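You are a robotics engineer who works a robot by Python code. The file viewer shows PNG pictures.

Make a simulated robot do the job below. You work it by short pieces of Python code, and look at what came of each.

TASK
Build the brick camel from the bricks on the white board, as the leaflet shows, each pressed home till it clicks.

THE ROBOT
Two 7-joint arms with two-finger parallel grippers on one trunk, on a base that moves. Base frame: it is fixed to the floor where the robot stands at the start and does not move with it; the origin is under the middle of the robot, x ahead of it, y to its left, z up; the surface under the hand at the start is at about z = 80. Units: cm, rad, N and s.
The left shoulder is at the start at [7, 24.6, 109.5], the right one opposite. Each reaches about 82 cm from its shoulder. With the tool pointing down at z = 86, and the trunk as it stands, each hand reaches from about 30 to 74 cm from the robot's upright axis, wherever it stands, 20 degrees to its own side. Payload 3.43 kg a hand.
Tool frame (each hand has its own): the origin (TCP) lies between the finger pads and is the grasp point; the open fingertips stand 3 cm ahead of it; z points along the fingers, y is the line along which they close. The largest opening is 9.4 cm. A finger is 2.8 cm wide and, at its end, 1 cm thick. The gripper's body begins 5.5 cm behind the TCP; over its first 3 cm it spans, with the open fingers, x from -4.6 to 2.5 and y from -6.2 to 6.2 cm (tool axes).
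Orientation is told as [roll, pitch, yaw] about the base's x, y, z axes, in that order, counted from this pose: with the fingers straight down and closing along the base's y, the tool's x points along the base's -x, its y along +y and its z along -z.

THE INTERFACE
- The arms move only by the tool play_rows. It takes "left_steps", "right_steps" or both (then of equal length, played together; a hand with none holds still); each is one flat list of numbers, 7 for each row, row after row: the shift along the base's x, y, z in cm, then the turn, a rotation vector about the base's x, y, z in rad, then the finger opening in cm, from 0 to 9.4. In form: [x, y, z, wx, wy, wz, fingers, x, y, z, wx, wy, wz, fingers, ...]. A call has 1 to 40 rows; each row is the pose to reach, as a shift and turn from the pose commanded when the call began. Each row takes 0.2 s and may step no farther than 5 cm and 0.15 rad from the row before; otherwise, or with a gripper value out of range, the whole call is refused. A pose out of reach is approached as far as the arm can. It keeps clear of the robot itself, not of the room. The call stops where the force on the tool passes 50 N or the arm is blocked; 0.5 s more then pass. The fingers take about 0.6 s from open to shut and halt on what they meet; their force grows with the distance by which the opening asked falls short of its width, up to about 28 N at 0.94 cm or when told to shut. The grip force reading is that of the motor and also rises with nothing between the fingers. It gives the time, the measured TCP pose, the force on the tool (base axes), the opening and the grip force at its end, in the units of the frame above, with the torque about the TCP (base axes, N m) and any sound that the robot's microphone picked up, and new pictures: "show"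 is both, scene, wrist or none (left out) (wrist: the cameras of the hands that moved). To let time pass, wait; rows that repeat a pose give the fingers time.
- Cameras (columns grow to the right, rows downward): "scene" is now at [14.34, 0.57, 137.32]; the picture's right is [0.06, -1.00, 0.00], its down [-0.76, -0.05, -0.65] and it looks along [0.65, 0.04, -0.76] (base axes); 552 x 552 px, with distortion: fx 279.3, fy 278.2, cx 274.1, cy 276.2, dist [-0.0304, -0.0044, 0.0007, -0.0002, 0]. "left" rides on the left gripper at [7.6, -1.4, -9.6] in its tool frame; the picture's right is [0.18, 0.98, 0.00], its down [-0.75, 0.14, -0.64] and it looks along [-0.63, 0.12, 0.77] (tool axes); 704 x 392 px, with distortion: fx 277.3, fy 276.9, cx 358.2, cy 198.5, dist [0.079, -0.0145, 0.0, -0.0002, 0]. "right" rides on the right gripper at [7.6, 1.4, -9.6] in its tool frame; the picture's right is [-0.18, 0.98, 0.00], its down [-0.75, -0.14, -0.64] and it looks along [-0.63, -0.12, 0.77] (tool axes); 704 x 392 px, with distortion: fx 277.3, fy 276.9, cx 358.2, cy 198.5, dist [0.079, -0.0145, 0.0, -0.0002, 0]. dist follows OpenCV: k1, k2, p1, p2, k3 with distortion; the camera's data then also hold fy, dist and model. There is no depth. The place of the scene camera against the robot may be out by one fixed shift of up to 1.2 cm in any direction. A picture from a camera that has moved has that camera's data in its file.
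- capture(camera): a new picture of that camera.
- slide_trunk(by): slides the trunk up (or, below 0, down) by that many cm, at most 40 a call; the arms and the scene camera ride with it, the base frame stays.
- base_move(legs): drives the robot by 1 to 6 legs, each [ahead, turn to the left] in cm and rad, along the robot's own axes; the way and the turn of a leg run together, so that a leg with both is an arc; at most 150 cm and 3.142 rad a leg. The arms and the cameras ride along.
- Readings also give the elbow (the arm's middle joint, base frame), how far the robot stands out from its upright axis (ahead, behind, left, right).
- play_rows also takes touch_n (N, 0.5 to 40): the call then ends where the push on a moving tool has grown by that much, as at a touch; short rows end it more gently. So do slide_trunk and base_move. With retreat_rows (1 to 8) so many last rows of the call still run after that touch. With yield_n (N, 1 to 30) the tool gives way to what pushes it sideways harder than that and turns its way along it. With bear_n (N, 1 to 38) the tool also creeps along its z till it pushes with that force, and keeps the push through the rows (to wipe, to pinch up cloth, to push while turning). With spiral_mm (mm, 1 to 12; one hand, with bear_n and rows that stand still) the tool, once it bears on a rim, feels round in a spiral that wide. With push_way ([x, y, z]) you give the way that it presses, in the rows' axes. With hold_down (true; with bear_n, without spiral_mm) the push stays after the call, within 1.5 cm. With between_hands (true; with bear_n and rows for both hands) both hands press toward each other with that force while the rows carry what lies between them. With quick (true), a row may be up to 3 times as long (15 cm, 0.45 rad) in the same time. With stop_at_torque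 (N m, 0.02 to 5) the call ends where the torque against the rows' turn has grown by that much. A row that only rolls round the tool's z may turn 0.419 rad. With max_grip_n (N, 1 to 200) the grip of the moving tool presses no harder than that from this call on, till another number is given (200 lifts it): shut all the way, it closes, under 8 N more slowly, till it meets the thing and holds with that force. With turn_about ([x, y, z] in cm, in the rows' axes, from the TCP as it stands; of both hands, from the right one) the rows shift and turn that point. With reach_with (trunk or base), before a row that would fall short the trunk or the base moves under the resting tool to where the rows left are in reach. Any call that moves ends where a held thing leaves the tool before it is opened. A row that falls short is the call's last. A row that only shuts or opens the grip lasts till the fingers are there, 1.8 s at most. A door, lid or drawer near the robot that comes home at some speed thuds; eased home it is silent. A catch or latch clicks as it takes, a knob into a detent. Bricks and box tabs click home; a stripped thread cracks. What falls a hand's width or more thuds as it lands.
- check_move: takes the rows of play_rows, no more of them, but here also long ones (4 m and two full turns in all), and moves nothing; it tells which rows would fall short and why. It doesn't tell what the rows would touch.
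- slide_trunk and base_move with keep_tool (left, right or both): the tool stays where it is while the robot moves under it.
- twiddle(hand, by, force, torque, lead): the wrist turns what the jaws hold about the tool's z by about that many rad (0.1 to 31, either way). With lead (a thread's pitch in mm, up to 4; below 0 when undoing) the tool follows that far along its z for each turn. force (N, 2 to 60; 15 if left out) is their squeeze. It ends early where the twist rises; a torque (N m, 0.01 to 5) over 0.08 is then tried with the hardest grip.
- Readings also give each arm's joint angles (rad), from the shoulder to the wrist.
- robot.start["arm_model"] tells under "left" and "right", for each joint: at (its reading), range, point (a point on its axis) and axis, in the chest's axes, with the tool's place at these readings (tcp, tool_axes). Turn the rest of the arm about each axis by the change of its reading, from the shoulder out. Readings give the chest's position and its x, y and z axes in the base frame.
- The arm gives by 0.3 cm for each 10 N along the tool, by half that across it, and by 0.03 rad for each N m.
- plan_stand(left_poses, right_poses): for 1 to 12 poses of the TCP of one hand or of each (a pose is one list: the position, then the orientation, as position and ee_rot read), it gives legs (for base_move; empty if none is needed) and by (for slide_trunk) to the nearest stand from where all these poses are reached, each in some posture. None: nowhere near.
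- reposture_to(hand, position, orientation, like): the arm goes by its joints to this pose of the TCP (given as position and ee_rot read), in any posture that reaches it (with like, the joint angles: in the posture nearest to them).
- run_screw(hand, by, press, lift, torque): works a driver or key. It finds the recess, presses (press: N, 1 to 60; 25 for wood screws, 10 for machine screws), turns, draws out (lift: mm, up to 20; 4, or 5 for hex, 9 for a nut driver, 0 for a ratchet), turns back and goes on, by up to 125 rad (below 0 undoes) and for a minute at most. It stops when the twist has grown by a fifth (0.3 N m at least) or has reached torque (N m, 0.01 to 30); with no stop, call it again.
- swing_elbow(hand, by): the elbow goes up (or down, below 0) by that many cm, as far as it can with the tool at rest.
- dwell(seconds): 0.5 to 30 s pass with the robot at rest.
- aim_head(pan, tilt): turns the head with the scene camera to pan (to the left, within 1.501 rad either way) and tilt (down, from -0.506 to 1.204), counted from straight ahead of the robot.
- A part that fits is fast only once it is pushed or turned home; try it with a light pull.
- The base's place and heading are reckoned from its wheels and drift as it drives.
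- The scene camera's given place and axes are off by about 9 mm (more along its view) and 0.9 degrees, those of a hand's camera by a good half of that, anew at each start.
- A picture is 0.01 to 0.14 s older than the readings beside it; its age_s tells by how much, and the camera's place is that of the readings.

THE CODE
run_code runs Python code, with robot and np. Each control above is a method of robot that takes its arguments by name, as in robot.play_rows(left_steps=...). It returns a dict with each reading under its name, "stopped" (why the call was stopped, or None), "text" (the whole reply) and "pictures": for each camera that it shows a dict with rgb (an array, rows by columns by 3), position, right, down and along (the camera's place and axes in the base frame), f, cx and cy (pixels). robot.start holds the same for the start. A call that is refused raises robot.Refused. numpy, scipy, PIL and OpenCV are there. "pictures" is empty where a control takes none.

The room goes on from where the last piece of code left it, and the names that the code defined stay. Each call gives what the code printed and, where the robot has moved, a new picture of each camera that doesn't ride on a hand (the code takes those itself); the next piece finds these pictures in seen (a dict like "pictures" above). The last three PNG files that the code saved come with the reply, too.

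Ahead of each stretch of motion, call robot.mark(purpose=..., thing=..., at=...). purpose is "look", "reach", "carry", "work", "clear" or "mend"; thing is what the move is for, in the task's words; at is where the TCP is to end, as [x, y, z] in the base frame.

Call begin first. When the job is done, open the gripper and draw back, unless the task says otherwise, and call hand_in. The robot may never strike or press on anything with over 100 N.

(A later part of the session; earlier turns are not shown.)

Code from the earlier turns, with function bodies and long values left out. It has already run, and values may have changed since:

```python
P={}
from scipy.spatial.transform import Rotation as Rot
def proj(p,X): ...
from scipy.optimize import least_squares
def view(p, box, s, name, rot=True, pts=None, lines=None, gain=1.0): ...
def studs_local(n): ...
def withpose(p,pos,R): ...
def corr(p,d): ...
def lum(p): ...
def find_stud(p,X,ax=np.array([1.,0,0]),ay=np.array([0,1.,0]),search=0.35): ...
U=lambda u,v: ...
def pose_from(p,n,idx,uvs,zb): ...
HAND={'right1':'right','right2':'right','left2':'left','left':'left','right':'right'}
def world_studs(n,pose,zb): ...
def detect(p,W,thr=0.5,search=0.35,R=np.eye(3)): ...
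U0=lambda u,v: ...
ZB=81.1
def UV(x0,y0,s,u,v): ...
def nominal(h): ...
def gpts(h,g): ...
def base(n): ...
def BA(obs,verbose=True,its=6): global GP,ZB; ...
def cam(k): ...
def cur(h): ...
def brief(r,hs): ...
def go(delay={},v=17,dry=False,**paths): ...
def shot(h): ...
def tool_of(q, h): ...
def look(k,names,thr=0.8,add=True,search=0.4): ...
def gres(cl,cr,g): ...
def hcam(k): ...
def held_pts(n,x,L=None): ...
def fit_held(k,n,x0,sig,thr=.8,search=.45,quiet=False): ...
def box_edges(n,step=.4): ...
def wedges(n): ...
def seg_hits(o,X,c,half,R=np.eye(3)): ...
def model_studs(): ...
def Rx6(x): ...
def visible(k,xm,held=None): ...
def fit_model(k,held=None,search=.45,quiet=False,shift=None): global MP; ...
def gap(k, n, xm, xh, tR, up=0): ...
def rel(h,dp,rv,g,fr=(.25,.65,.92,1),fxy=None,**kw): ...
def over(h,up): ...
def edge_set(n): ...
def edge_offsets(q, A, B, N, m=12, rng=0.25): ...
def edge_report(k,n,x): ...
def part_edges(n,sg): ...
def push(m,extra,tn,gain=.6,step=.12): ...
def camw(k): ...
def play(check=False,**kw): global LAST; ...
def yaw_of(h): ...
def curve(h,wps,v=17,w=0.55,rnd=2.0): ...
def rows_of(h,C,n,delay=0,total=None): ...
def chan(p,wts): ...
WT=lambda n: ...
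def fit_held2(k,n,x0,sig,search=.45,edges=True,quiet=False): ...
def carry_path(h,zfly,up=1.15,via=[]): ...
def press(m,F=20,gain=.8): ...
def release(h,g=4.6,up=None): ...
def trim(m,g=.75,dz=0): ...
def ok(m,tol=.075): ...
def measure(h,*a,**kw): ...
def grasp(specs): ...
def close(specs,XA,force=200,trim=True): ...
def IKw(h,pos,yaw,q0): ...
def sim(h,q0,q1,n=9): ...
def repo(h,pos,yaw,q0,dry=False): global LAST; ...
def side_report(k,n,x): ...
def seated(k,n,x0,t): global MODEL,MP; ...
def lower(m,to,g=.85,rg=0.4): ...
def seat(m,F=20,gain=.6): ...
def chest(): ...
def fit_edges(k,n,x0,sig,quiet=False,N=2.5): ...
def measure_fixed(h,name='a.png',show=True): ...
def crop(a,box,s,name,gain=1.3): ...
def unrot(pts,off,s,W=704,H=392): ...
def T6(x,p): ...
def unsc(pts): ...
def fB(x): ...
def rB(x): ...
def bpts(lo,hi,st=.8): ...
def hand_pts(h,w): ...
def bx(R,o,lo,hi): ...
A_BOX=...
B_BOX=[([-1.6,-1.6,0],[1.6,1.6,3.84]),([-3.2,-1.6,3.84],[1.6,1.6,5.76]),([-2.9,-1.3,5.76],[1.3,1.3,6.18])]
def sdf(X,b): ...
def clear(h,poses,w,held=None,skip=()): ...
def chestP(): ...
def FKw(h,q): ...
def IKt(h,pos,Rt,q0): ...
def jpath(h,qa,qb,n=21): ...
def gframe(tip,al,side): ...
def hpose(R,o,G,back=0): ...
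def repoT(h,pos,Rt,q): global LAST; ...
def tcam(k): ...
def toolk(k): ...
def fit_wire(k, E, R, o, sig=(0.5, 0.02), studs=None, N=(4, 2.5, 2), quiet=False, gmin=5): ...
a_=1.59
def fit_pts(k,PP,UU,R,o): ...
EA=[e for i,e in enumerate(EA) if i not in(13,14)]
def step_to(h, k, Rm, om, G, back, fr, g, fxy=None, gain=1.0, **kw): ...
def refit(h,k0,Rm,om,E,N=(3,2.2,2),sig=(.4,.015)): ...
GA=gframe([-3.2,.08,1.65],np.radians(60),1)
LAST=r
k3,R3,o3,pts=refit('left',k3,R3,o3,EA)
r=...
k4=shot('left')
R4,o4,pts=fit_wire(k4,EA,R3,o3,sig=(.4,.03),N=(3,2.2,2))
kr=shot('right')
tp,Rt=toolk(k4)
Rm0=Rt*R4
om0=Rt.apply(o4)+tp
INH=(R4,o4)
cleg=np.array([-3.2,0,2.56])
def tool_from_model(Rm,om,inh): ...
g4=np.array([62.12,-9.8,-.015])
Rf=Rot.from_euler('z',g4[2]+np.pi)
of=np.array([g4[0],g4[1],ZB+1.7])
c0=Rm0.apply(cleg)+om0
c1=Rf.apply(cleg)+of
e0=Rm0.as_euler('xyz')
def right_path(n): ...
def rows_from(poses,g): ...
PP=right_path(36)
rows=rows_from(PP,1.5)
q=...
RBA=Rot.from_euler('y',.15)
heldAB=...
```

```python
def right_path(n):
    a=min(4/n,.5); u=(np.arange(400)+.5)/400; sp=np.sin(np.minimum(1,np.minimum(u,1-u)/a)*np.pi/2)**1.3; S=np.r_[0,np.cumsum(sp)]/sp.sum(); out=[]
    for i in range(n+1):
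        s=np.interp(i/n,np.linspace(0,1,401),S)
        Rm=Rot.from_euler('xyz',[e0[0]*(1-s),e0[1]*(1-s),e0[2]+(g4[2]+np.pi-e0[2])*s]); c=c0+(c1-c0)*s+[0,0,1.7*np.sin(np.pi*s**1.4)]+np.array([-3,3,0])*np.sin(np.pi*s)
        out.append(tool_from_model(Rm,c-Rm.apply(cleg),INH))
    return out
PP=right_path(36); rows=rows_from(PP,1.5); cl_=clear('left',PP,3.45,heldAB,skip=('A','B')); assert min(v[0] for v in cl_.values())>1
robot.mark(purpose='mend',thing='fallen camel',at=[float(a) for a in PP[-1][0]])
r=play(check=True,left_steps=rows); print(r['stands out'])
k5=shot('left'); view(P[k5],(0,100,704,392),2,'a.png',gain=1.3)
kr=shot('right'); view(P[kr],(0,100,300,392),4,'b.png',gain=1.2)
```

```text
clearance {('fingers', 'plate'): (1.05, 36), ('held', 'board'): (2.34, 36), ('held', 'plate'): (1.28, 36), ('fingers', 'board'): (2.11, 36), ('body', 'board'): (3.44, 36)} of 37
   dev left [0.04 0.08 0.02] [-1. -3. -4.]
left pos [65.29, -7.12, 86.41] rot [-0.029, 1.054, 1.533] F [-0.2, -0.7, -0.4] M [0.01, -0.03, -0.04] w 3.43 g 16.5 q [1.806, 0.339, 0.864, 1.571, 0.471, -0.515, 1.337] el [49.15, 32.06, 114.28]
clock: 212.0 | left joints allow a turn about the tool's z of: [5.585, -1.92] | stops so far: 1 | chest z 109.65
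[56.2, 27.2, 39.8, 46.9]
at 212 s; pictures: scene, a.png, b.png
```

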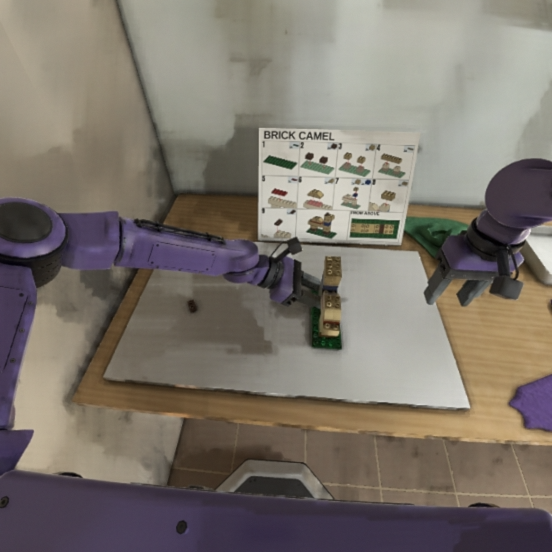

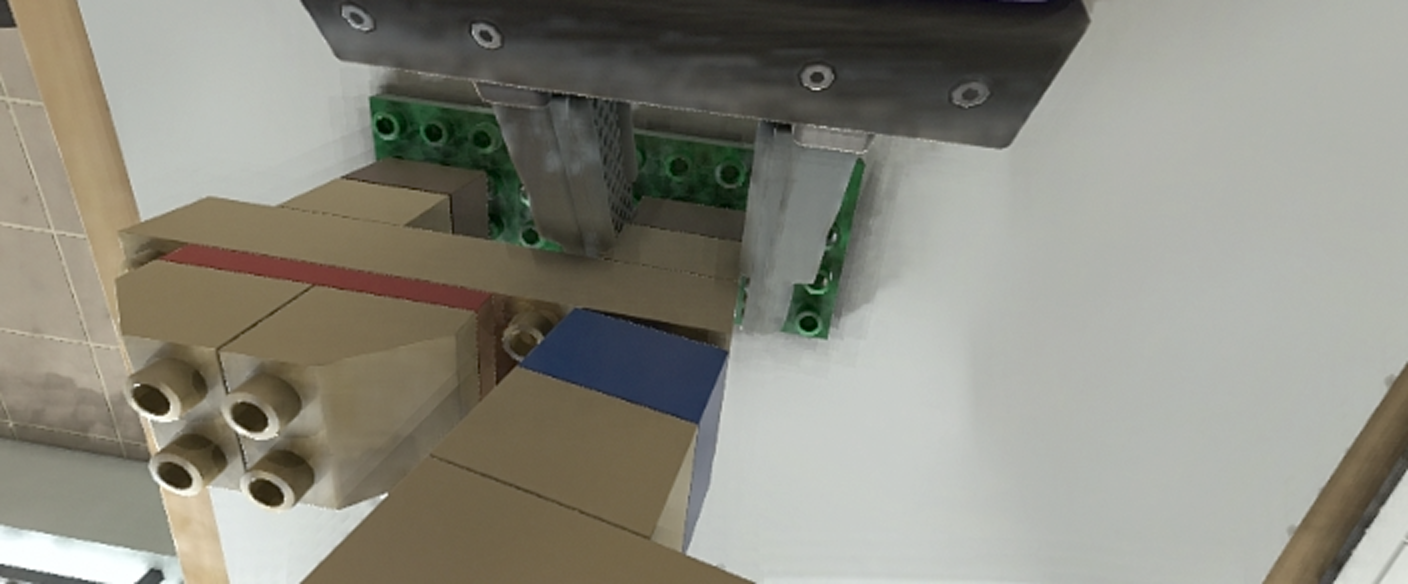

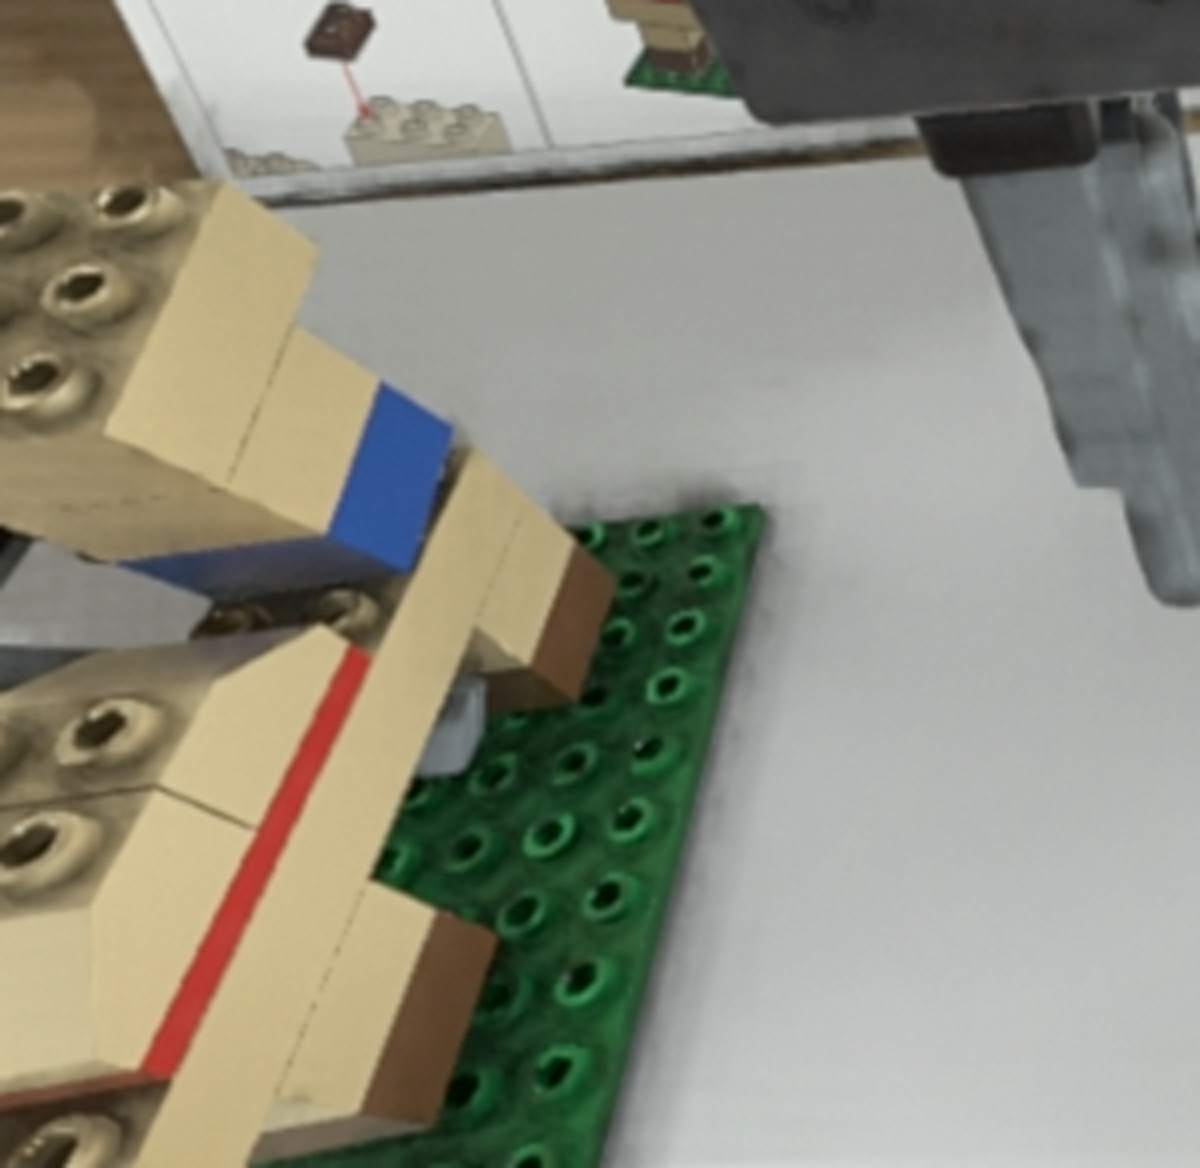

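```python
EL=[([-3.6,-a_,.64],[-1.9,-a_,.64]),([3.4,-a_,.64],[6.2,-a_,.64]),([-4.4,-a_,2.56],[-1.9,-a_,2.56]),([3.4,-a_,2.56],[6.2,-a_,2.56]),
    ([-.2,-a_,4.48],[1.4,-a_,4.48]),([.3,-a_,6.4],[6.1,-a_,6.4]),([.3,-a_,7.04],[6.1,-a_,7.04]),([6.39,-a_,.9],[6.39,-a_,4.2]),([7.99,-a_,4.7],[7.99,-a_,6.2]),
    ([3.2,-a_,7.2],[3.2,-a_,8.8]),([3.2,-1.4,8.96],[3.2,1.4,8.96]),([3.21,-1.4,.64],[3.21,0.3,.64]),([3.21,-1.4,2.56],[3.21,-.4,2.56]),([-4.79,-a_,5.2],[-4.79,-a_,6.3]),([-4.4,-a_,6.4],[-3,-a_,6.4]),([-1.5,-a_,6.4],[-.2,-a_,6.4])]
ER=[([-4.6,a_,.64],[-1.8,a_,.64]),([3.4,a_,.64],[6.2,a_,.64]),([-4.6,a_,2.56],[-1.8,a_,2.56]),([3.4,a_,2.56],[6.2,a_,2.56]),([-1.2,a_,4.48],[3,a_,4.48]),([.3,a_,6.4],[6.1,a_,6.4]),([.3,a_,7.04],[6.1,a_,7.04]),
    ([-4.79,a_,.8],[-4.79,a_,2.4]),([-4.79,a_,2.8],[-4.79,a_,6.2]),([3.21,a_,.8],[3.21,a_,4.2]),([6.39,a_,.8],[6.39,a_,2.4]),([-1.61,a_,.8],[-1.61,a_,2.4]),([6.39,-.3,.64],[6.39,1.4,.64]),([-1.61,0,.64],[-1.61,1.4,.64]),([3.2,a_,7.2],[3.2,a_,8.8])]
FLIP=Rot.from_euler('z',np.pi); GS=studs_local('green')
def hand_boxes(h,w,p,R):
    L=[bx(R,p,[-1.4,min(s*(w/2-.2),s*(w/2+t)),z0],[1.4,max(s*(w/2-.2),s*(w/2+t)),z1]) for s in(1,-1) for t,z0,z1 in((1.0,.5,3.2),(2.0,-5.5,1.2))]
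    return L+[bx(R,p,[-4.6,-6.2,-8.5],[2.5,6.2,-5.5])]
def joint(ks,Es,Rp,op,Rm,om,Ns=(3.5,2.5,2),show=True):
    # world poses of plate and camel as first guesses; returns the camel's offset from its seat in the plate's frame
    d0=np.r_[Rp.inv().apply(om-op),(Rp.inv()*Rm*FLIP.inv()).as_rotvec()]; x=np.r_[d0,np.zeros(6*len(ks))]; qs=[cam(k) for k in ks]
    for k in ks: lum(P[k])
    qs=[cam(k) for k in ks]
    def TP(p,x,i): y=x[6+6*i:12+6*i]; return Rp.apply(Rot.from_rotvec(y[3:]).apply(p)+y[:3])+op
    def TM(p,x,i): return TP((Rot.from_rotvec(x[3:6])*FLIP).apply(p)+x[:3],x,i)
    occ=[bx(Rm,om,*b_) for b_ in A_BOX]+[bx(Rm*RBA,Rm.apply([-3.2,0,6.65])+om,*b_) for b_ in B_BOX]
    for k in ks: occ+=hand_boxes(HAND[k],LAST[HAND[k]+'_gripper_width'],*toolk(k))
    sg=np.r_[[1,1,1,.03,.03,.05],np.tile([.6,.6,.2,.006,.006,.03],len(ks))]; x0=x.copy()
    for it,n_ in enumerate(Ns):
        DD=[];L=[]
        for i,(q,E) in enumerate(zip(qs,Es)):
            W=TP(GS,x,i); ok_=np.ones(len(W),bool)
            for dx,dy in((0,0),(.4,0),(-.4,0),(0,.4),(0,-.4)):
                for R,c,hf in occ: ok_&=~seg_hits(np.array(q['position']),W+[dx,dy,0],c,hf,R.as_matrix())
            vis=np.where(ok_)[0]; D=detect(q,W[vis],thr=.8,search=.45 if it==0 else .12); DD.append((vis[[d[0] for d in D]],np.array([d[1] for d in D])))
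        # first the plate alone, so that the edges start near
        if it==0:
            s=least_squares(lambda x:np.r_[np.concatenate([(proj(q,TP(GS[ix],x,i))-uv).ravel()/.2 for i,(q,(ix,uv)) in enumerate(zip(qs,DD))]),(x-x0)/sg],x,loss='soft_l1',f_scale=2); x=s.x
            w0=TP(np.zeros(3),x,0); R0_=Rp*Rot.from_rotvec(x[9:12]); x[:6]=np.r_[R0_.inv().apply(om-w0),(R0_.inv()*Rm*FLIP.inv()).as_rotvec()]
        for i,(q,E) in enumerate(zip(qs,Es)):
            for j,(a,b) in enumerate(E):
                a=np.array(a,float);b=np.array(b,float); of,nn=edge_offsets(q,TM(a,x,i),TM(b,x,i),n_)
                for (off,gm),f in zip(of,(2.5/11,8.5/11)):
                    pp=a+(b-a)*f
                    if gm>5 and abs(off)<n_-.4: L.append((pp,proj(q,TM(pp,x,i))[0]+off*nn,nn,.25*np.sqrt(1+(20/gm)**2),i))
        LP=[np.array([l[0] for l in L if l[4]==i]) for i in range(len(ks))]; LU=[np.array([l[1] for l in L if l[4]==i]) for i in range(len(ks))]; LN=[np.array([l[2]/l[3] for l in L if l[4]==i]) for i in range(len(ks))]
        def f(x): return np.r_[np.concatenate([((proj(q,TM(LP[i],x,i))-LU[i])*LN[i]).sum(1) for i,q in enumerate(qs)]),np.concatenate([(proj(q,TP(GS[ix],x,i))-uv).ravel()/.2 for i,(q,(ix,uv)) in enumerate(zip(qs,DD))]),(x-x0)/sg]
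        s=least_squares(f,x,loss='soft_l1',f_scale=1.5); x=s.x
    sd=np.sqrt(np.diag(np.linalg.inv(s.jac.T@s.jac)))
    feet=(Rot.from_rotvec(x[3:6])*FLIP).apply([[-3.2,0,.64],[4.8,0,.64]])+x[:3]-FLIP.apply([[-3.2,0,.64],[4.8,0,.64]])
    print('studs',[len(d[0]) for d in DD],'offset',x[:6],'sd',sd[:6],'\n plates',x[6:].reshape(-1,6),'\n edges',(s.fun[:len(L)]*[l[3] for l in L]).round(1),'stud rms',np.sqrt(np.mean(s.fun[len(L):-len(x)]**2))*.2,'\n front foot',feet[0],'rear foot',feet[1])
    if show:
        for i,k in enumerate(ks): view(P[k],(40,120,450,370) if HAND[k]=='left' else (0,130,220,392),3.4 if HAND[k]=='left' else 4.5,'ab'[i]+'.png',pts=list(LU[i])+list(DD[i][1]),gain=1.3)
    return x,feet
tp,Rt=toolk(k5); R5,o5,_=fit_wire(k5,EL,R4,o4,sig=(.3,.02),N=(3,2.2,2)); print(hpose(R5,o5,GA)[0],hpose(R5,o5,GA)[1].as_rotvec())
Rp=Rot.from_euler('z',g4[2]); op=np.array([g4[0],g4[1],ZB+.05])
xj,feet=joint([k5,kr],[EL,ER],Rp,op,Rt*R5,Rt.apply(o5)+tp)
```

```text
wire 32 [ 0.01   0.     0.029 -0.027  0.011  0.003] sd [0.006 0.006 0.009 0.001 0.002 0.001] res [-0.1  0.   0.1  0.2  0.2  0.2 -0.1 -0.1  0.3 -0.3 -0.5 -0.6  0.3  0.2  0.4 -0.  -0.2 -0.2  0.5  0.5 -1.1  0.1  0.7  0.3 -0.2 -0.  -0.2 -0.1 -0.3 -0.2 -0.1
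  0. ]
[ 0.026  0.038 -0.206] [-0.004 -0.032  0.002]
studs [5, 16] offset [-0.022  0.295  1.695  0.017 -0.01  -0.003] sd [0.009 0.009 0.013 0.004 0.002 0.001] 
 plates [[ 0.129  0.037 -0.142  0.009 -0.004 -0.001]
 [-0.063  0.048 -0.107 -0.    -0.     0.001]] 
 edges [-0.   0.1  0.1  0.2  0.3  0.2 -0.1 -0.1  0.4 -0.3 -0.5 -0.6  0.3  0.2  0.4  0.  -0.2 -0.2  0.4  0.6 -0.9  0.3  0.7  0.3 -0.2 -0.  -0.3 -0.2 -0.3 -0.2 -0.1
  0.  -0.2 -0.1  0.2  0.3  0.  -0.  -0.4 -0.4  0.1  0.  -0.1 -0.1  0.2  0.  -0.1 -0.   0.1  0.2 -0.1  0.1  1.5 -0.1 -0.  -0.1  0.3  0.2 -1.4  0.2 -1.   0.4] stud rms 0.14426896990803448 
 front foot [-0.028  0.274  1.727] rear foot [-0.028  0.3    1.647]
at 212 s; pictures: a.png, b.png
```

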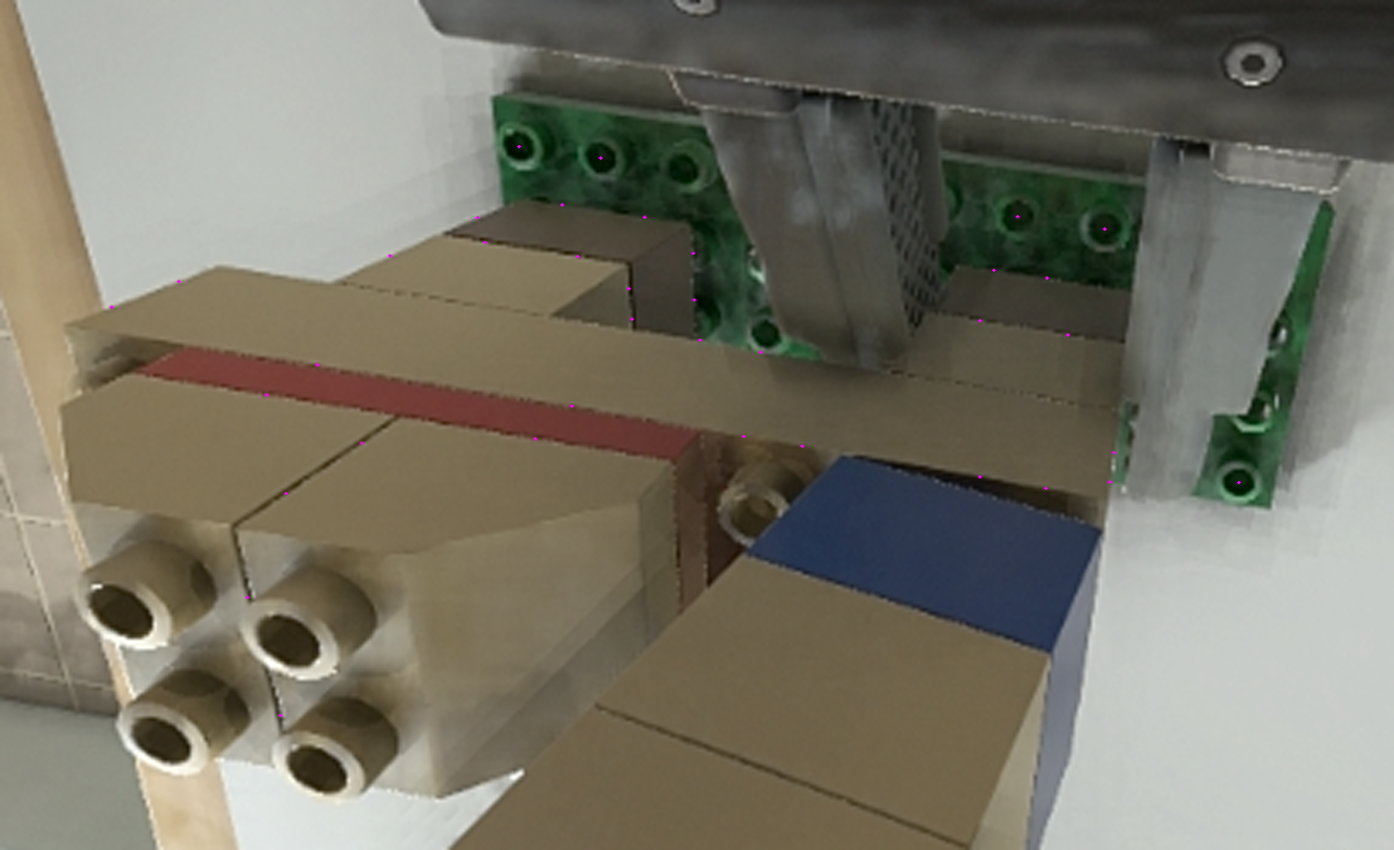

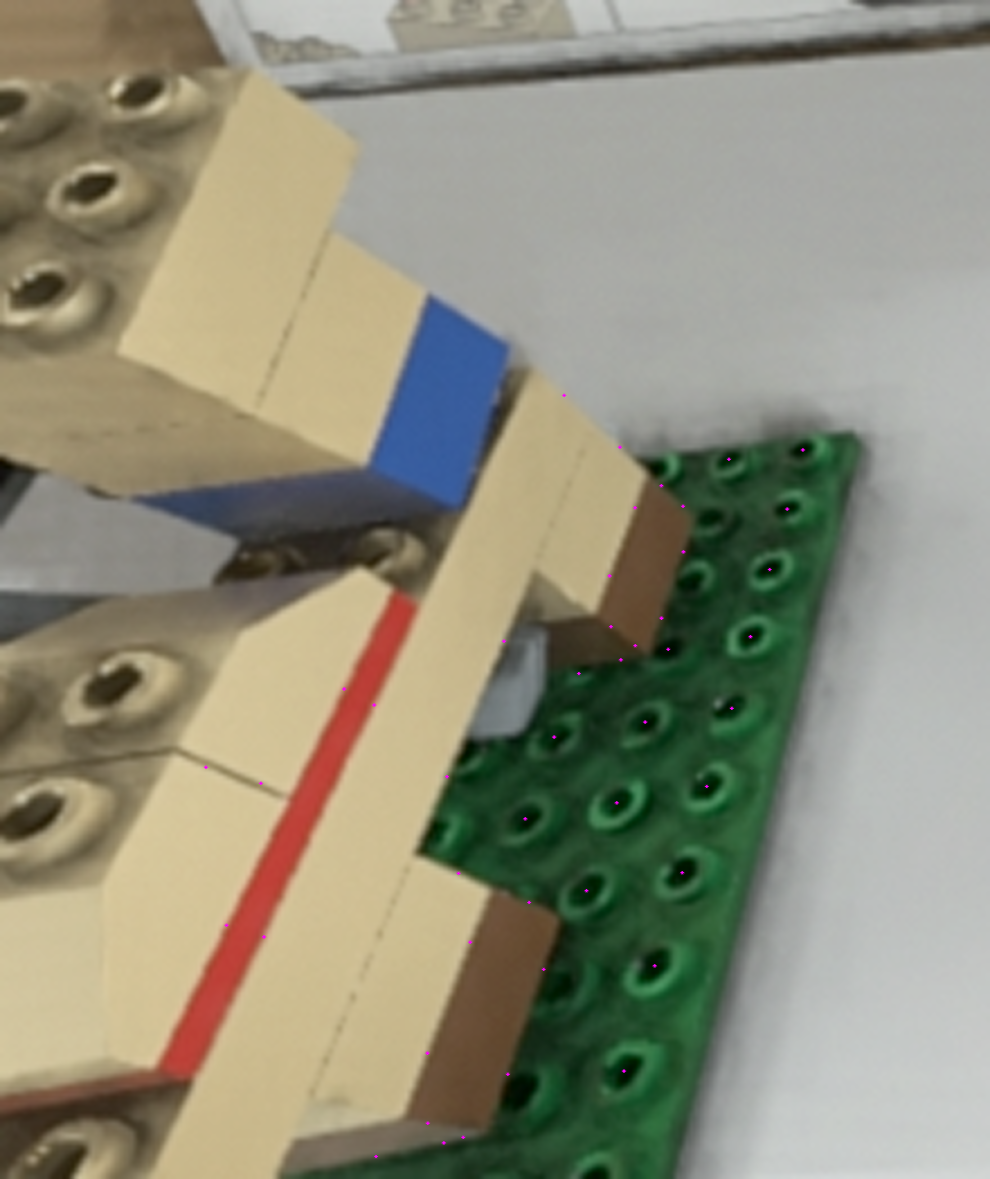

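```python
def correct(x,to,g=.9,rg=.7,fr=(.3,.7,1),fxy=(.55,.95,1),**kw):
    k=KL; tp,Rt=toolk(k); c=np.array([-.8,0,.64]); Rd=Rot.from_rotvec(x[3:6]); e=Rd.apply(c)+x[:3]-c
    rv=-Rp.apply(x[3:6])*rg*(np.abs(x[3:6])>.003); cw=Rp.apply(c+e)+op
    d=Rp.apply([-e[0]*g,-e[1]*g,to-e[2]])+np.cross(rv,tp-cw); print('move',d,rv)
    return rel('left',d,rv,1.5,fr=fr,fxy=fxy,**kw)
def remeasure(**kw):
    global KL,R5,o5
    KL=shot('left'); kr=shot('right'); tp,Rt=toolk(KL); R5,o5,_=fit_wire(KL,EL,R5,o5,sig=(.3,.02),N=(2.5,2),quiet=True)
    return joint([KL,kr],[EL,ER],Rp,op,Rt*R5,Rt.apply(o5)+tp,**kw)
KL=k5
robot.mark(purpose='mend',thing='fallen camel',at=[float(a) for a in cur('left')[0]+[0,-.3,-1.35]])
correct(xj,.65,fr=(.2,.55,.85,1),fxy=(.4,.85,1,1))
xj,feet=remeasure()
```

```text
move [ 0.034 -0.222 -1.094] [-0.011  0.007  0.002]
   dev left [0.11 0.13 0.01] [ 1. -1.  1.]
left pos [65.41, -7.27, 85.31] rot [-0.011, 1.064, 1.555] F [-0.2, -0.3, 0.2] M [-0.01, -0.05, 0.03] w 3.43 g 16.3 q [1.766, 0.339, 0.874, 1.55, 0.475, -0.511, 1.314] el [49.53, 32.2, 113.18]
clock: 213.0 | left joints allow a turn about the tool's z of: [5.585, -2.094] | stops so far: 1 | chest z 109.61
studs [4, 13] offset [ 0.05   0.117  0.693  0.007 -0.003  0.006] sd [0.01  0.01  0.012 0.004 0.002 0.001] 
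 plates [[-0.045 -0.046 -0.036  0.006  0.    -0.003]
 [-0.059  0.057 -0.125  0.    -0.003 -0.001]] 
 edges [ 0.2  0.2  0.1  0.2  0.2  0.2 -0.1 -0.1 -0.2 -0.4 -0.3 -0.7  0.3  0.1  0.5  0.1  0.  -0.   0.2  0.3 -1.1  0.2  0.6  0.1 -0.2  0.  -0.1 -0.1 -0.2 -0.1 -0.1
  0.1 -0.  -0.1  0.4  0.3  0.   0.  -0.2 -0.3  0.   0.1 -0.  -0.   0.1  0.   0.2 -0.  -0.3 -0.1 -0.1 -0.1  1.4 -0.1  0.5  0.3  0.1  0.2  0.5  0.5  0.2 -0. ] stud rms 0.21353664346081633 
 front foot [0.048 0.133 0.702] rear foot [0.048 0.082 0.68 ]
at 213 s; pictures: scene, a.png, b.png
```

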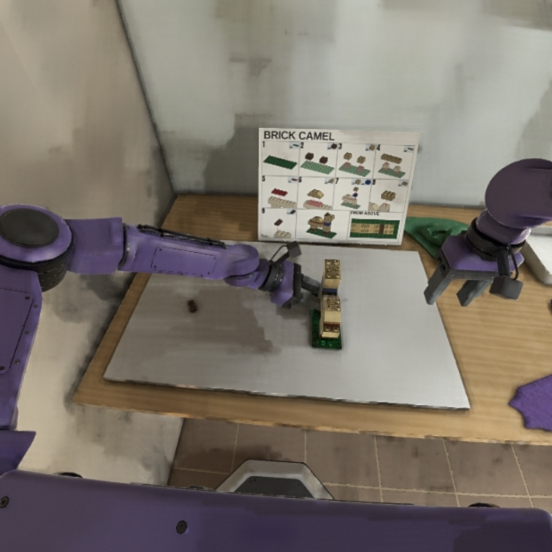

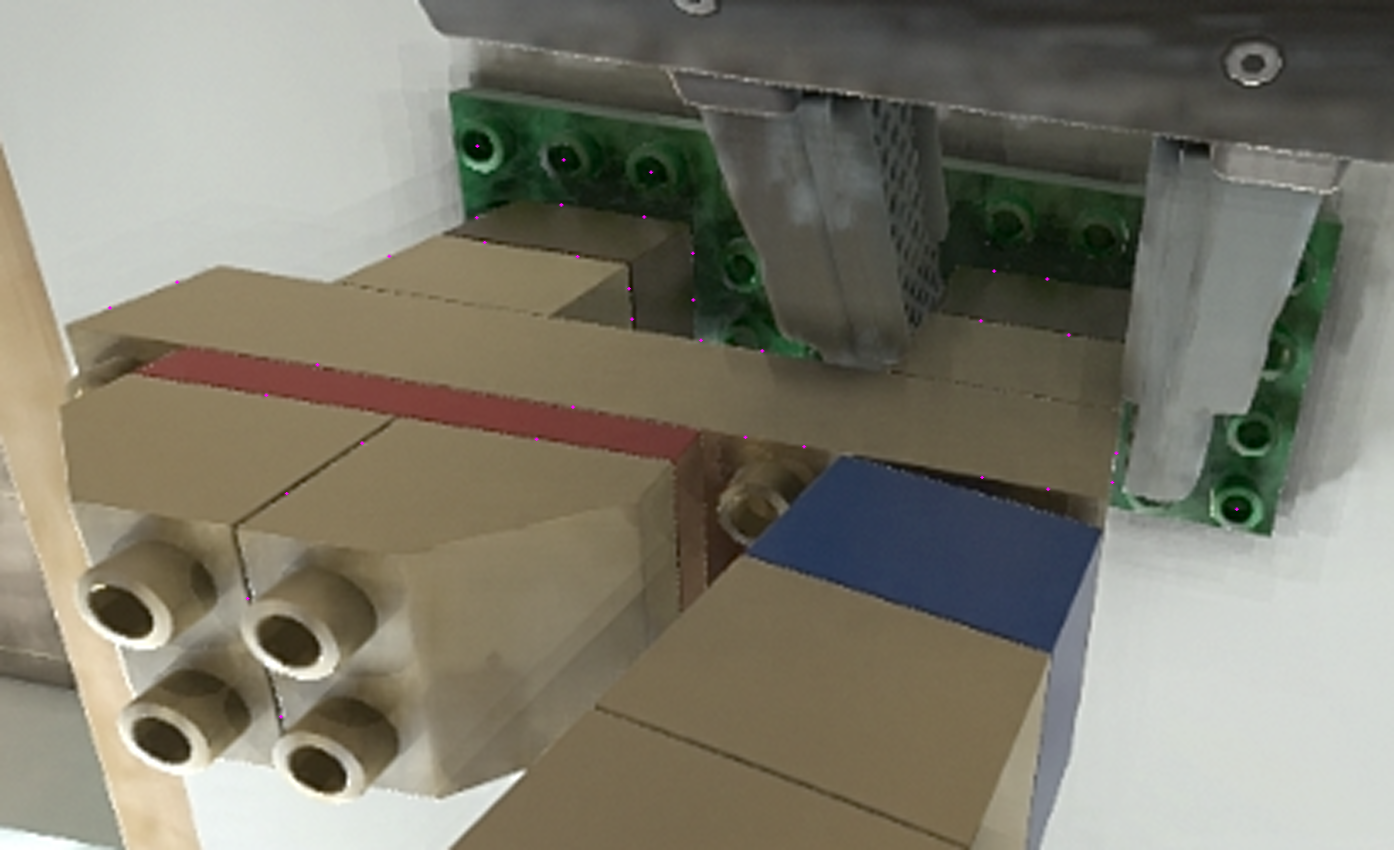

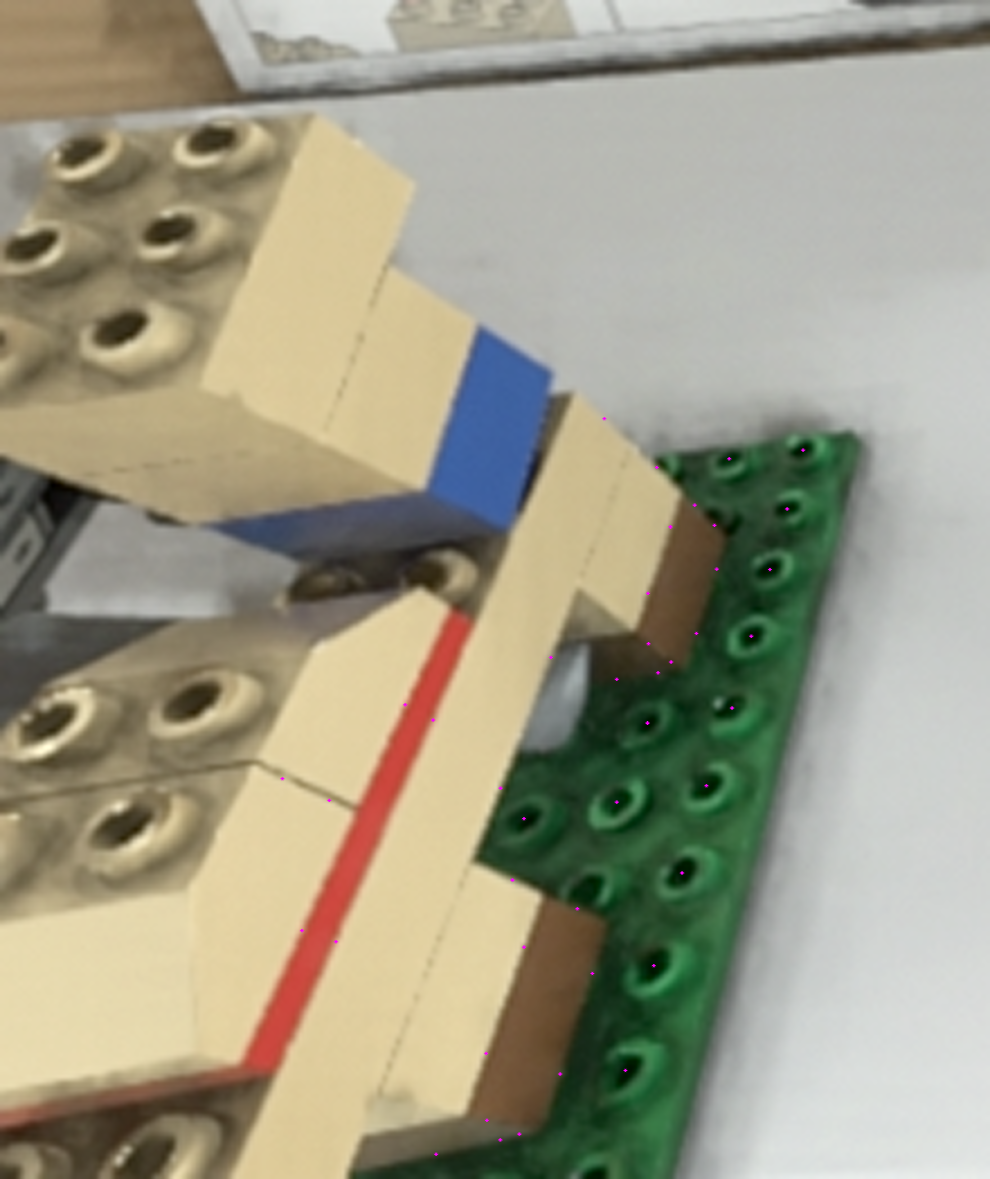

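```python
correct(xj,.47,g=.75,rg=.5,fr=(.4,1),fxy=(.7,1))
xj,feet=remeasure()
```

```text
move [-0.03  -0.085 -0.229] [-0.003  0.    -0.003]
   dev left [0.11 0.2  0.18] [-3. -2.  7.]
left pos [65.41, -7.25, 85.26] rot [-0.014, 1.071, 1.555] F [1.1, 2.4, 7.2] M [-0.1, -0.17, 0.16] w 3.43 g 17.4 q [1.758, 0.339, 0.88, 1.543, 0.476, -0.517, 1.311] el [49.51, 32.01, 113.19]
clock: 213.8 | left joints allow a turn about the tool's z of: [5.411, -2.094] | stops so far: 1 | chest z 109.73
studs [4, 13] offset [ 0.039  0.119  0.652  0.    -0.003  0.006] sd [0.01  0.011 0.012 0.004 0.002 0.001] 
 plates [[ 0.164 -0.07   0.056  0.007 -0.001 -0.003]
 [ 0.009  0.174 -0.163  0.002  0.001  0.001]] 
 edges [ 0.1  0.3  0.2  0.2  0.2  0.2 -0.1 -0.1 -0.1 -0.2 -0.5 -0.6  0.2  0.   0.5  0.1 -0.  -0.   0.2  0.4 -1.   0.3  0.5 -0.1  0.1 -0.7  0.  -0.1 -0.1 -0.   0.1
 -0.3 -0.   0.3  0.1 -0.   0.1 -0.2 -0.3 -0.   0.1 -0.1  0.   0.2  0.  -0.   0.3 -0.   0.1 -0.   0.3  1.4 -0.4  0.2  0.   0.3  0.3  0.6  0.3  0.8 -0.8] stud rms 0.18911342018378877 
 front foot [0.037 0.137 0.66 ] rear foot [0.037 0.092 0.639]
at 214 s; pictures: scene, a.png, b.png
```

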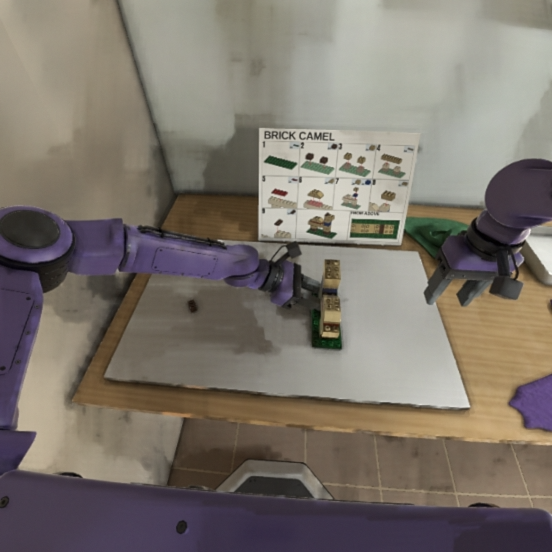

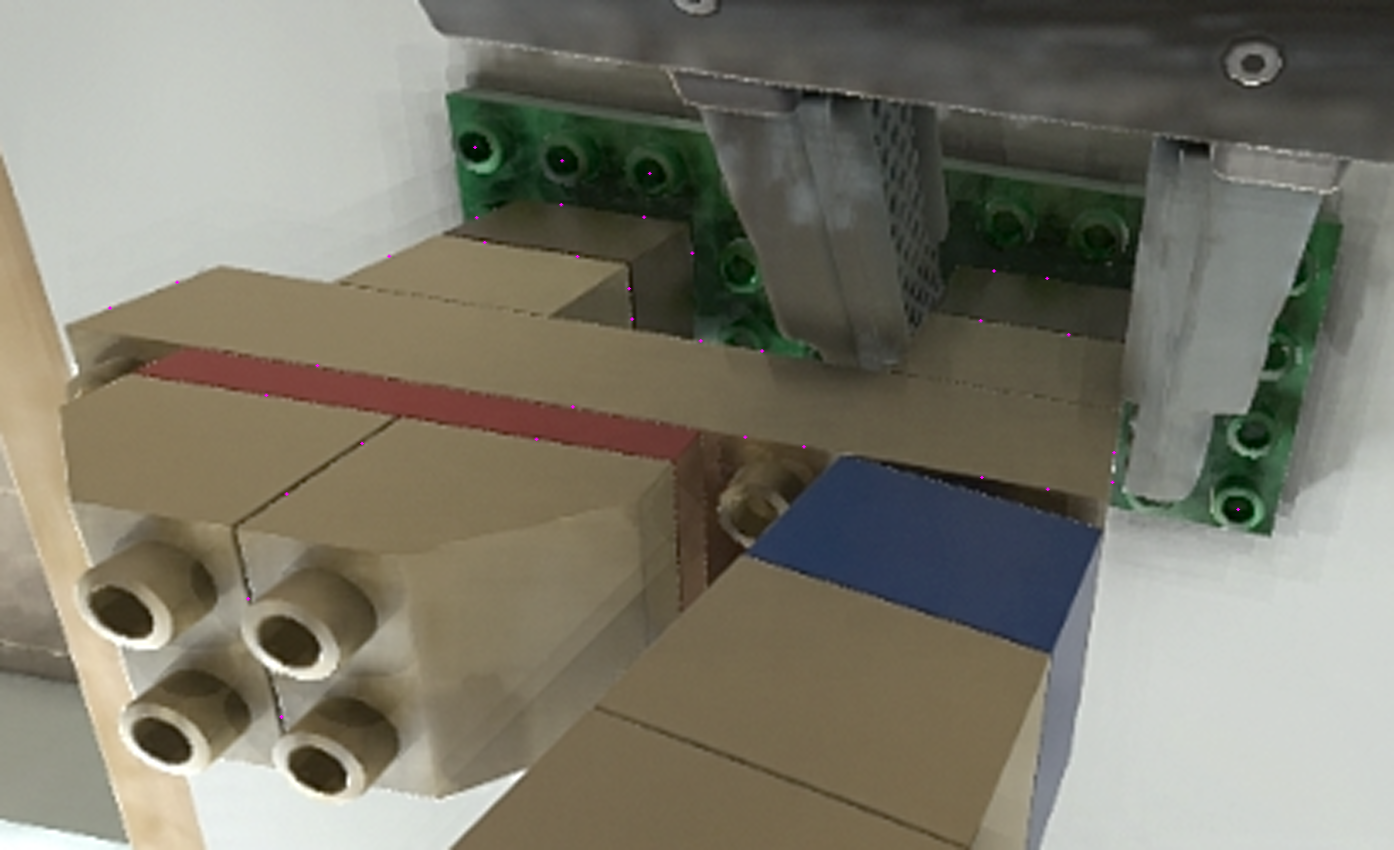

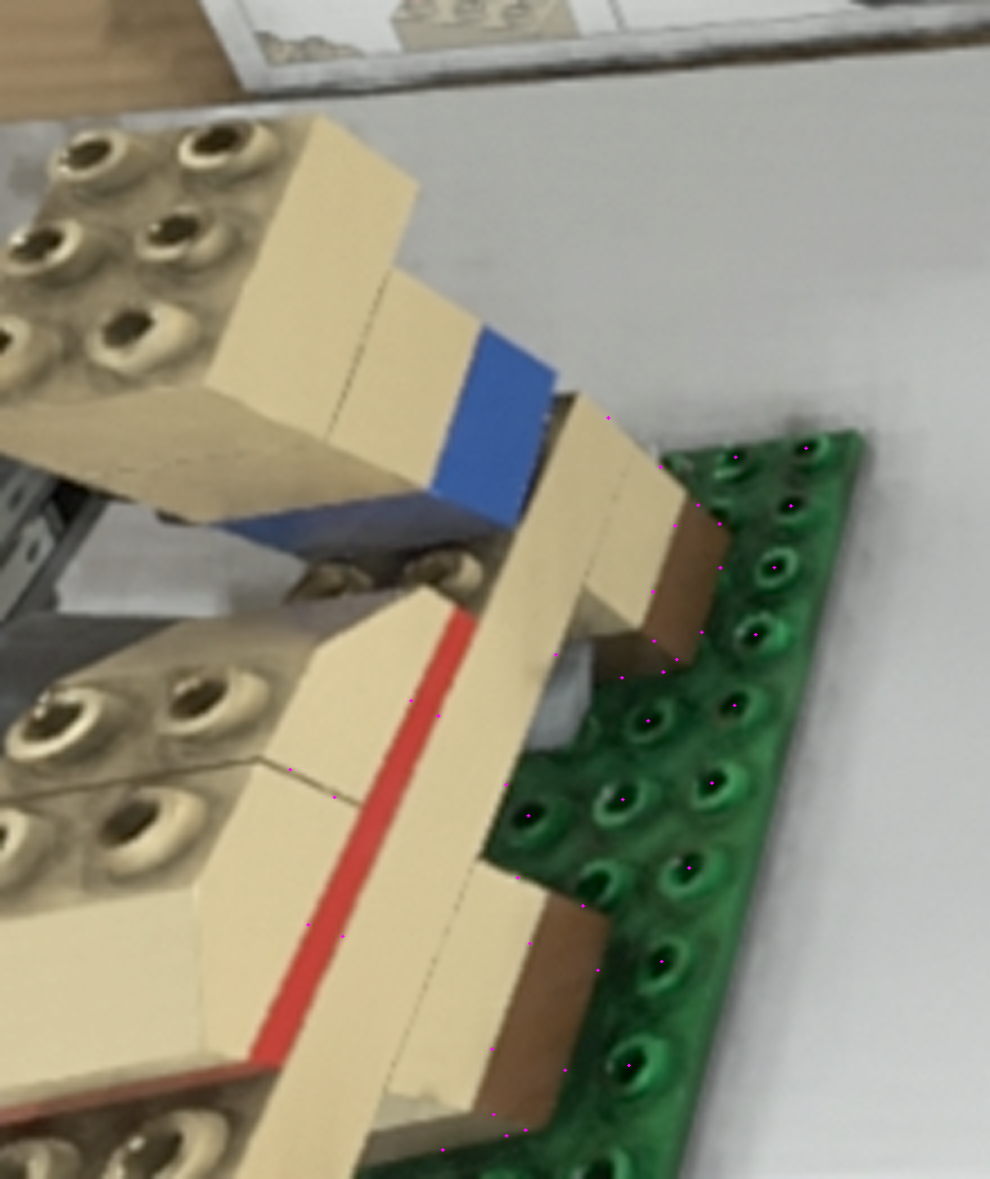

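```python
play(left_steps=[0,0,.14,0,0,0,1.5, 0,0,.22,0,0,0,1.5])
xj,feet=remeasure()
```

```text
dev left [ 0.12  0.19 -0.03] [-3.  0.  3.]
left pos [65.42, -7.26, 85.27] rot [-0.01, 1.071, 1.555] F [0.0, 2.3, 4.2] M [0.0, -0.15, 0.03] w 3.43 g 16.5 q [1.761, 0.337, 0.876, 1.545, 0.476, -0.518, 1.314] el [49.37, 32.4, 113.29]
clock: 214.3 | left joints allow a turn about the tool's z of: [5.411, -2.094] | stops so far: 1 | chest z 109.71
studs [4, 13] offset [ 0.045  0.126  0.674  0.004 -0.001  0.003] sd [0.01  0.01  0.012 0.004 0.002 0.001] 
 plates [[ 0.047 -0.108  0.049  0.005 -0.001 -0.001]
 [ 0.028  0.194 -0.216  0.001  0.001  0.002]] 
 edges [ 0.2  0.2  0.1 -0.   0.1  0.3 -0.1 -0.1 -0.2 -0.2 -0.5 -0.7  0.1 -0.   0.4  0.2  0.1  0.1  0.6  0.8 -0.3 -0.3  0.5  0.   0.2 -0.6  0.1 -0.2 -0.1 -0.1  0.
 -0.2 -0.1  0.3  0.2 -0.  -0.  -0.2 -0.3 -0.   0.1 -0.1 -0.   0.1  0.   0.1 -0.1 -0.1  0.1  0.1  0.4  1.4 -0.1  0.1  0.   0.1  0.1 -0.  -0.1  0.9 -0.7] stud rms 0.14411409021522895 
 front foot [0.044 0.135 0.677] rear foot [0.044 0.107 0.669]
at 214 s; pictures: scene, a.png, b.png
```

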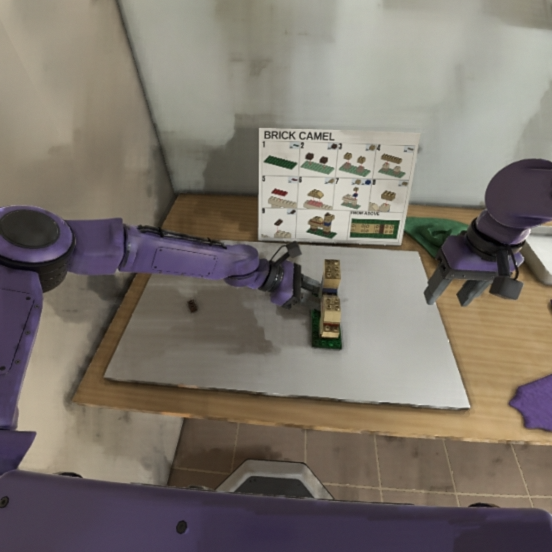

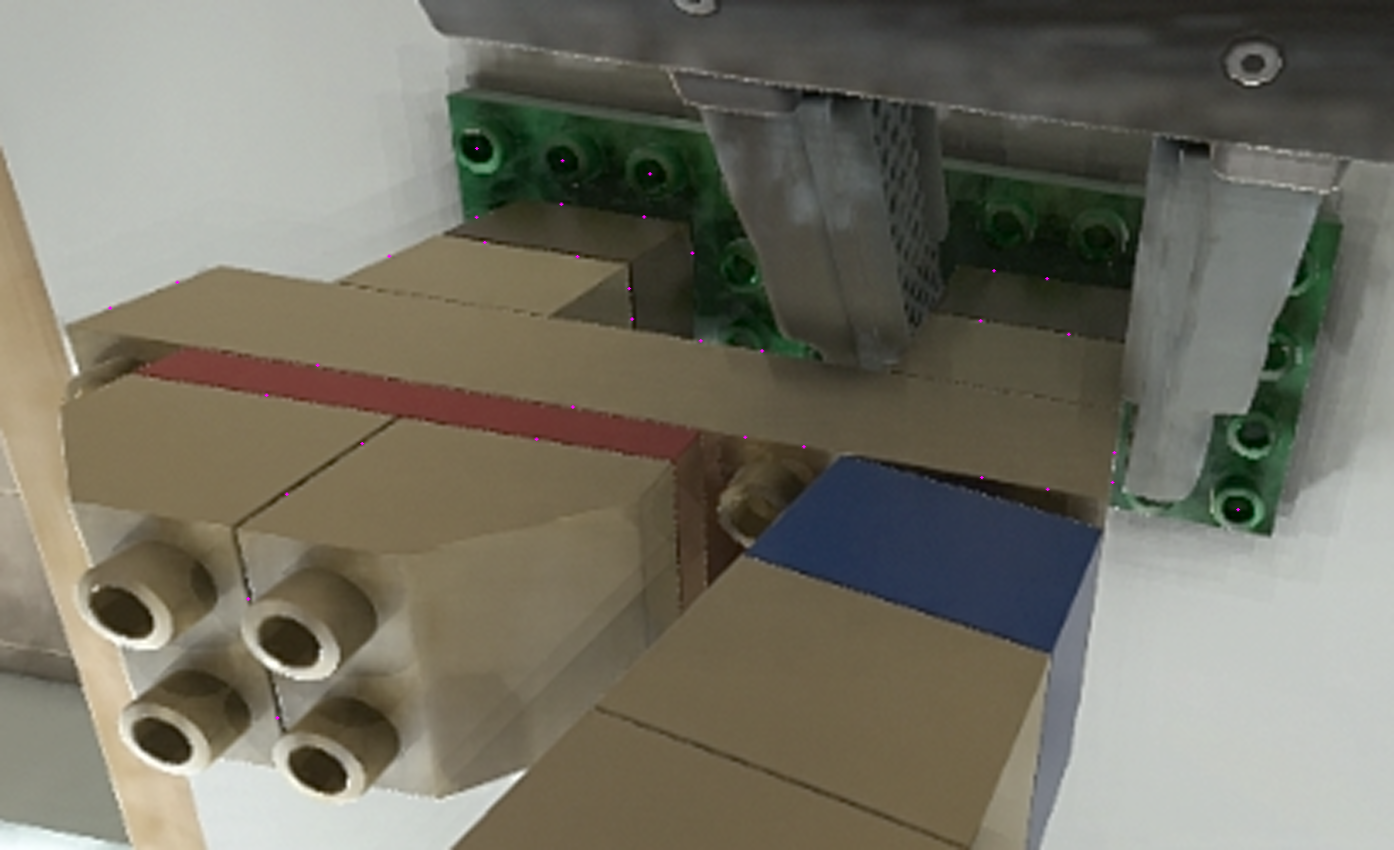

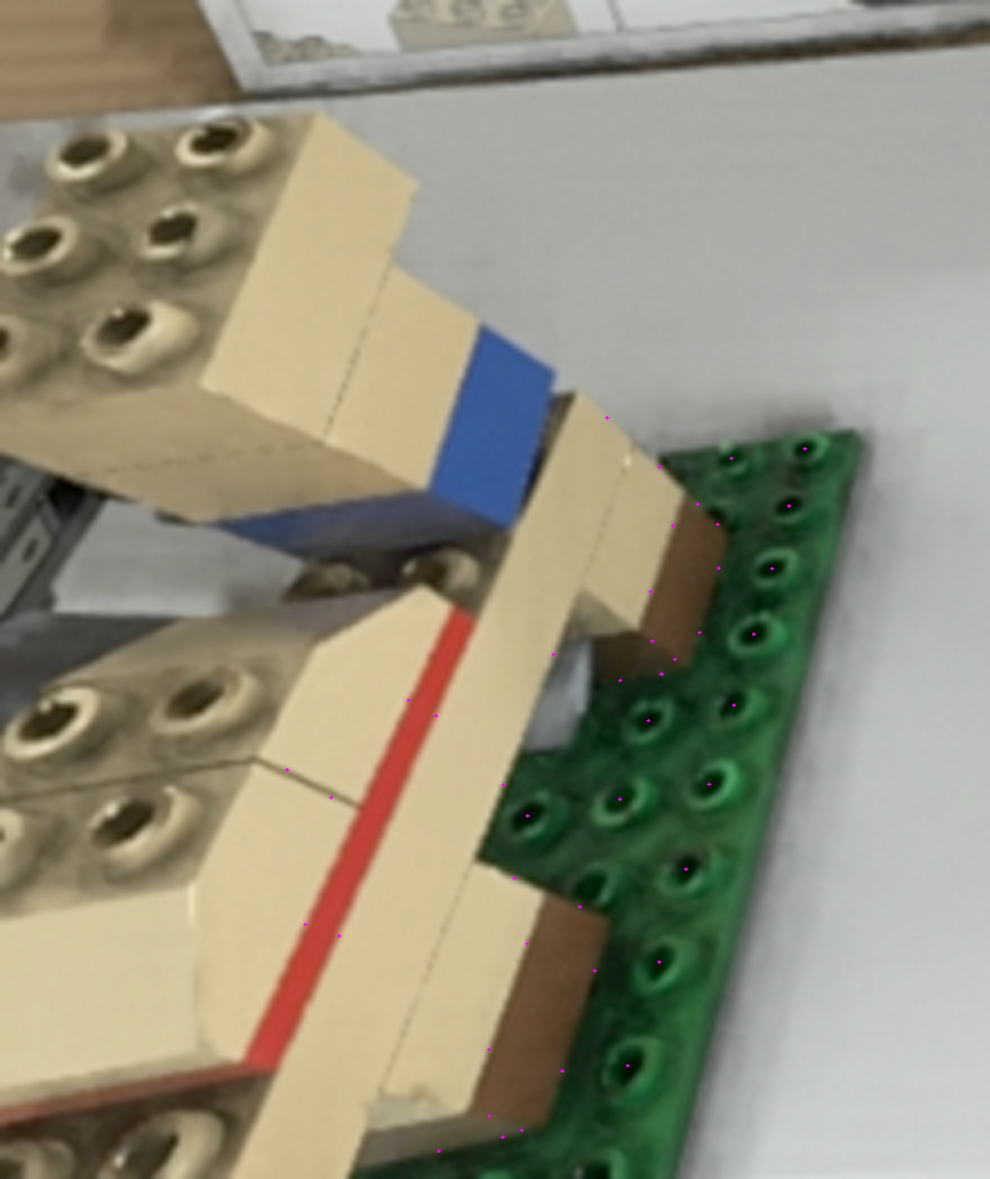

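```python
play(left_steps=[0,0,.1,0,0,0,1.5, 0,0,.16,0,0,0,1.5])
xj,feet=remeasure(show=False)
```

```text
dev left [-0.1   0.04 -0.23] [ 1.  4. -2.]
left pos [65.2, -7.41, 85.23] rot [-0.001, 1.067, 1.557] F [-0.2, -0.2, -0.7] M [0.01, -0.01, -0.01] w 3.43 g 16.1 q [1.768, 0.337, 0.873, 1.552, 0.478, -0.52, 1.321] el [49.37, 32.3, 113.36]
clock: 214.9 | left joints allow a turn about the tool's z of: [5.585, -2.094] | stops so far: 1 | chest z 109.57
studs [4, 13] offset [-0.039  0.09   0.751  0.01   0.     0.001] sd [0.01  0.01  0.012 0.004 0.002 0.001] 
 plates [[-0.043 -0.018 -0.033  0.005 -0.003  0.001]
 [-0.063  0.122 -0.041 -0.003 -0.004 -0.002]] 
 edges [ 0.2  0.1  0.1  0.1  0.1  0.2 -0.1 -0.1 -0.2 -0.2 -0.4 -0.8  0.2  0.2  0.3  0.1 -0.   0.   0.8  1.  -0.3 -0.3  0.7  1.1 -0.   0.2 -0.3 -0.2 -0.2 -0.2 -0.1
  0.  -0.1 -0.1  0.2  0.2  0.1  0.  -0.3 -0.4  0.1  0.1  0.  -0.1  0.2  0.   0.1  0.1 -0.1 -0.   0.  -0.   1.4 -0.1  0.4  0.   0.2  0.3 -0.   0.2 -0. ] stud rms 0.22713090606127284 
 front foot [-0.039  0.087  0.749] rear foot [-0.039  0.079  0.753]
at 215 s; pictures: scene
```

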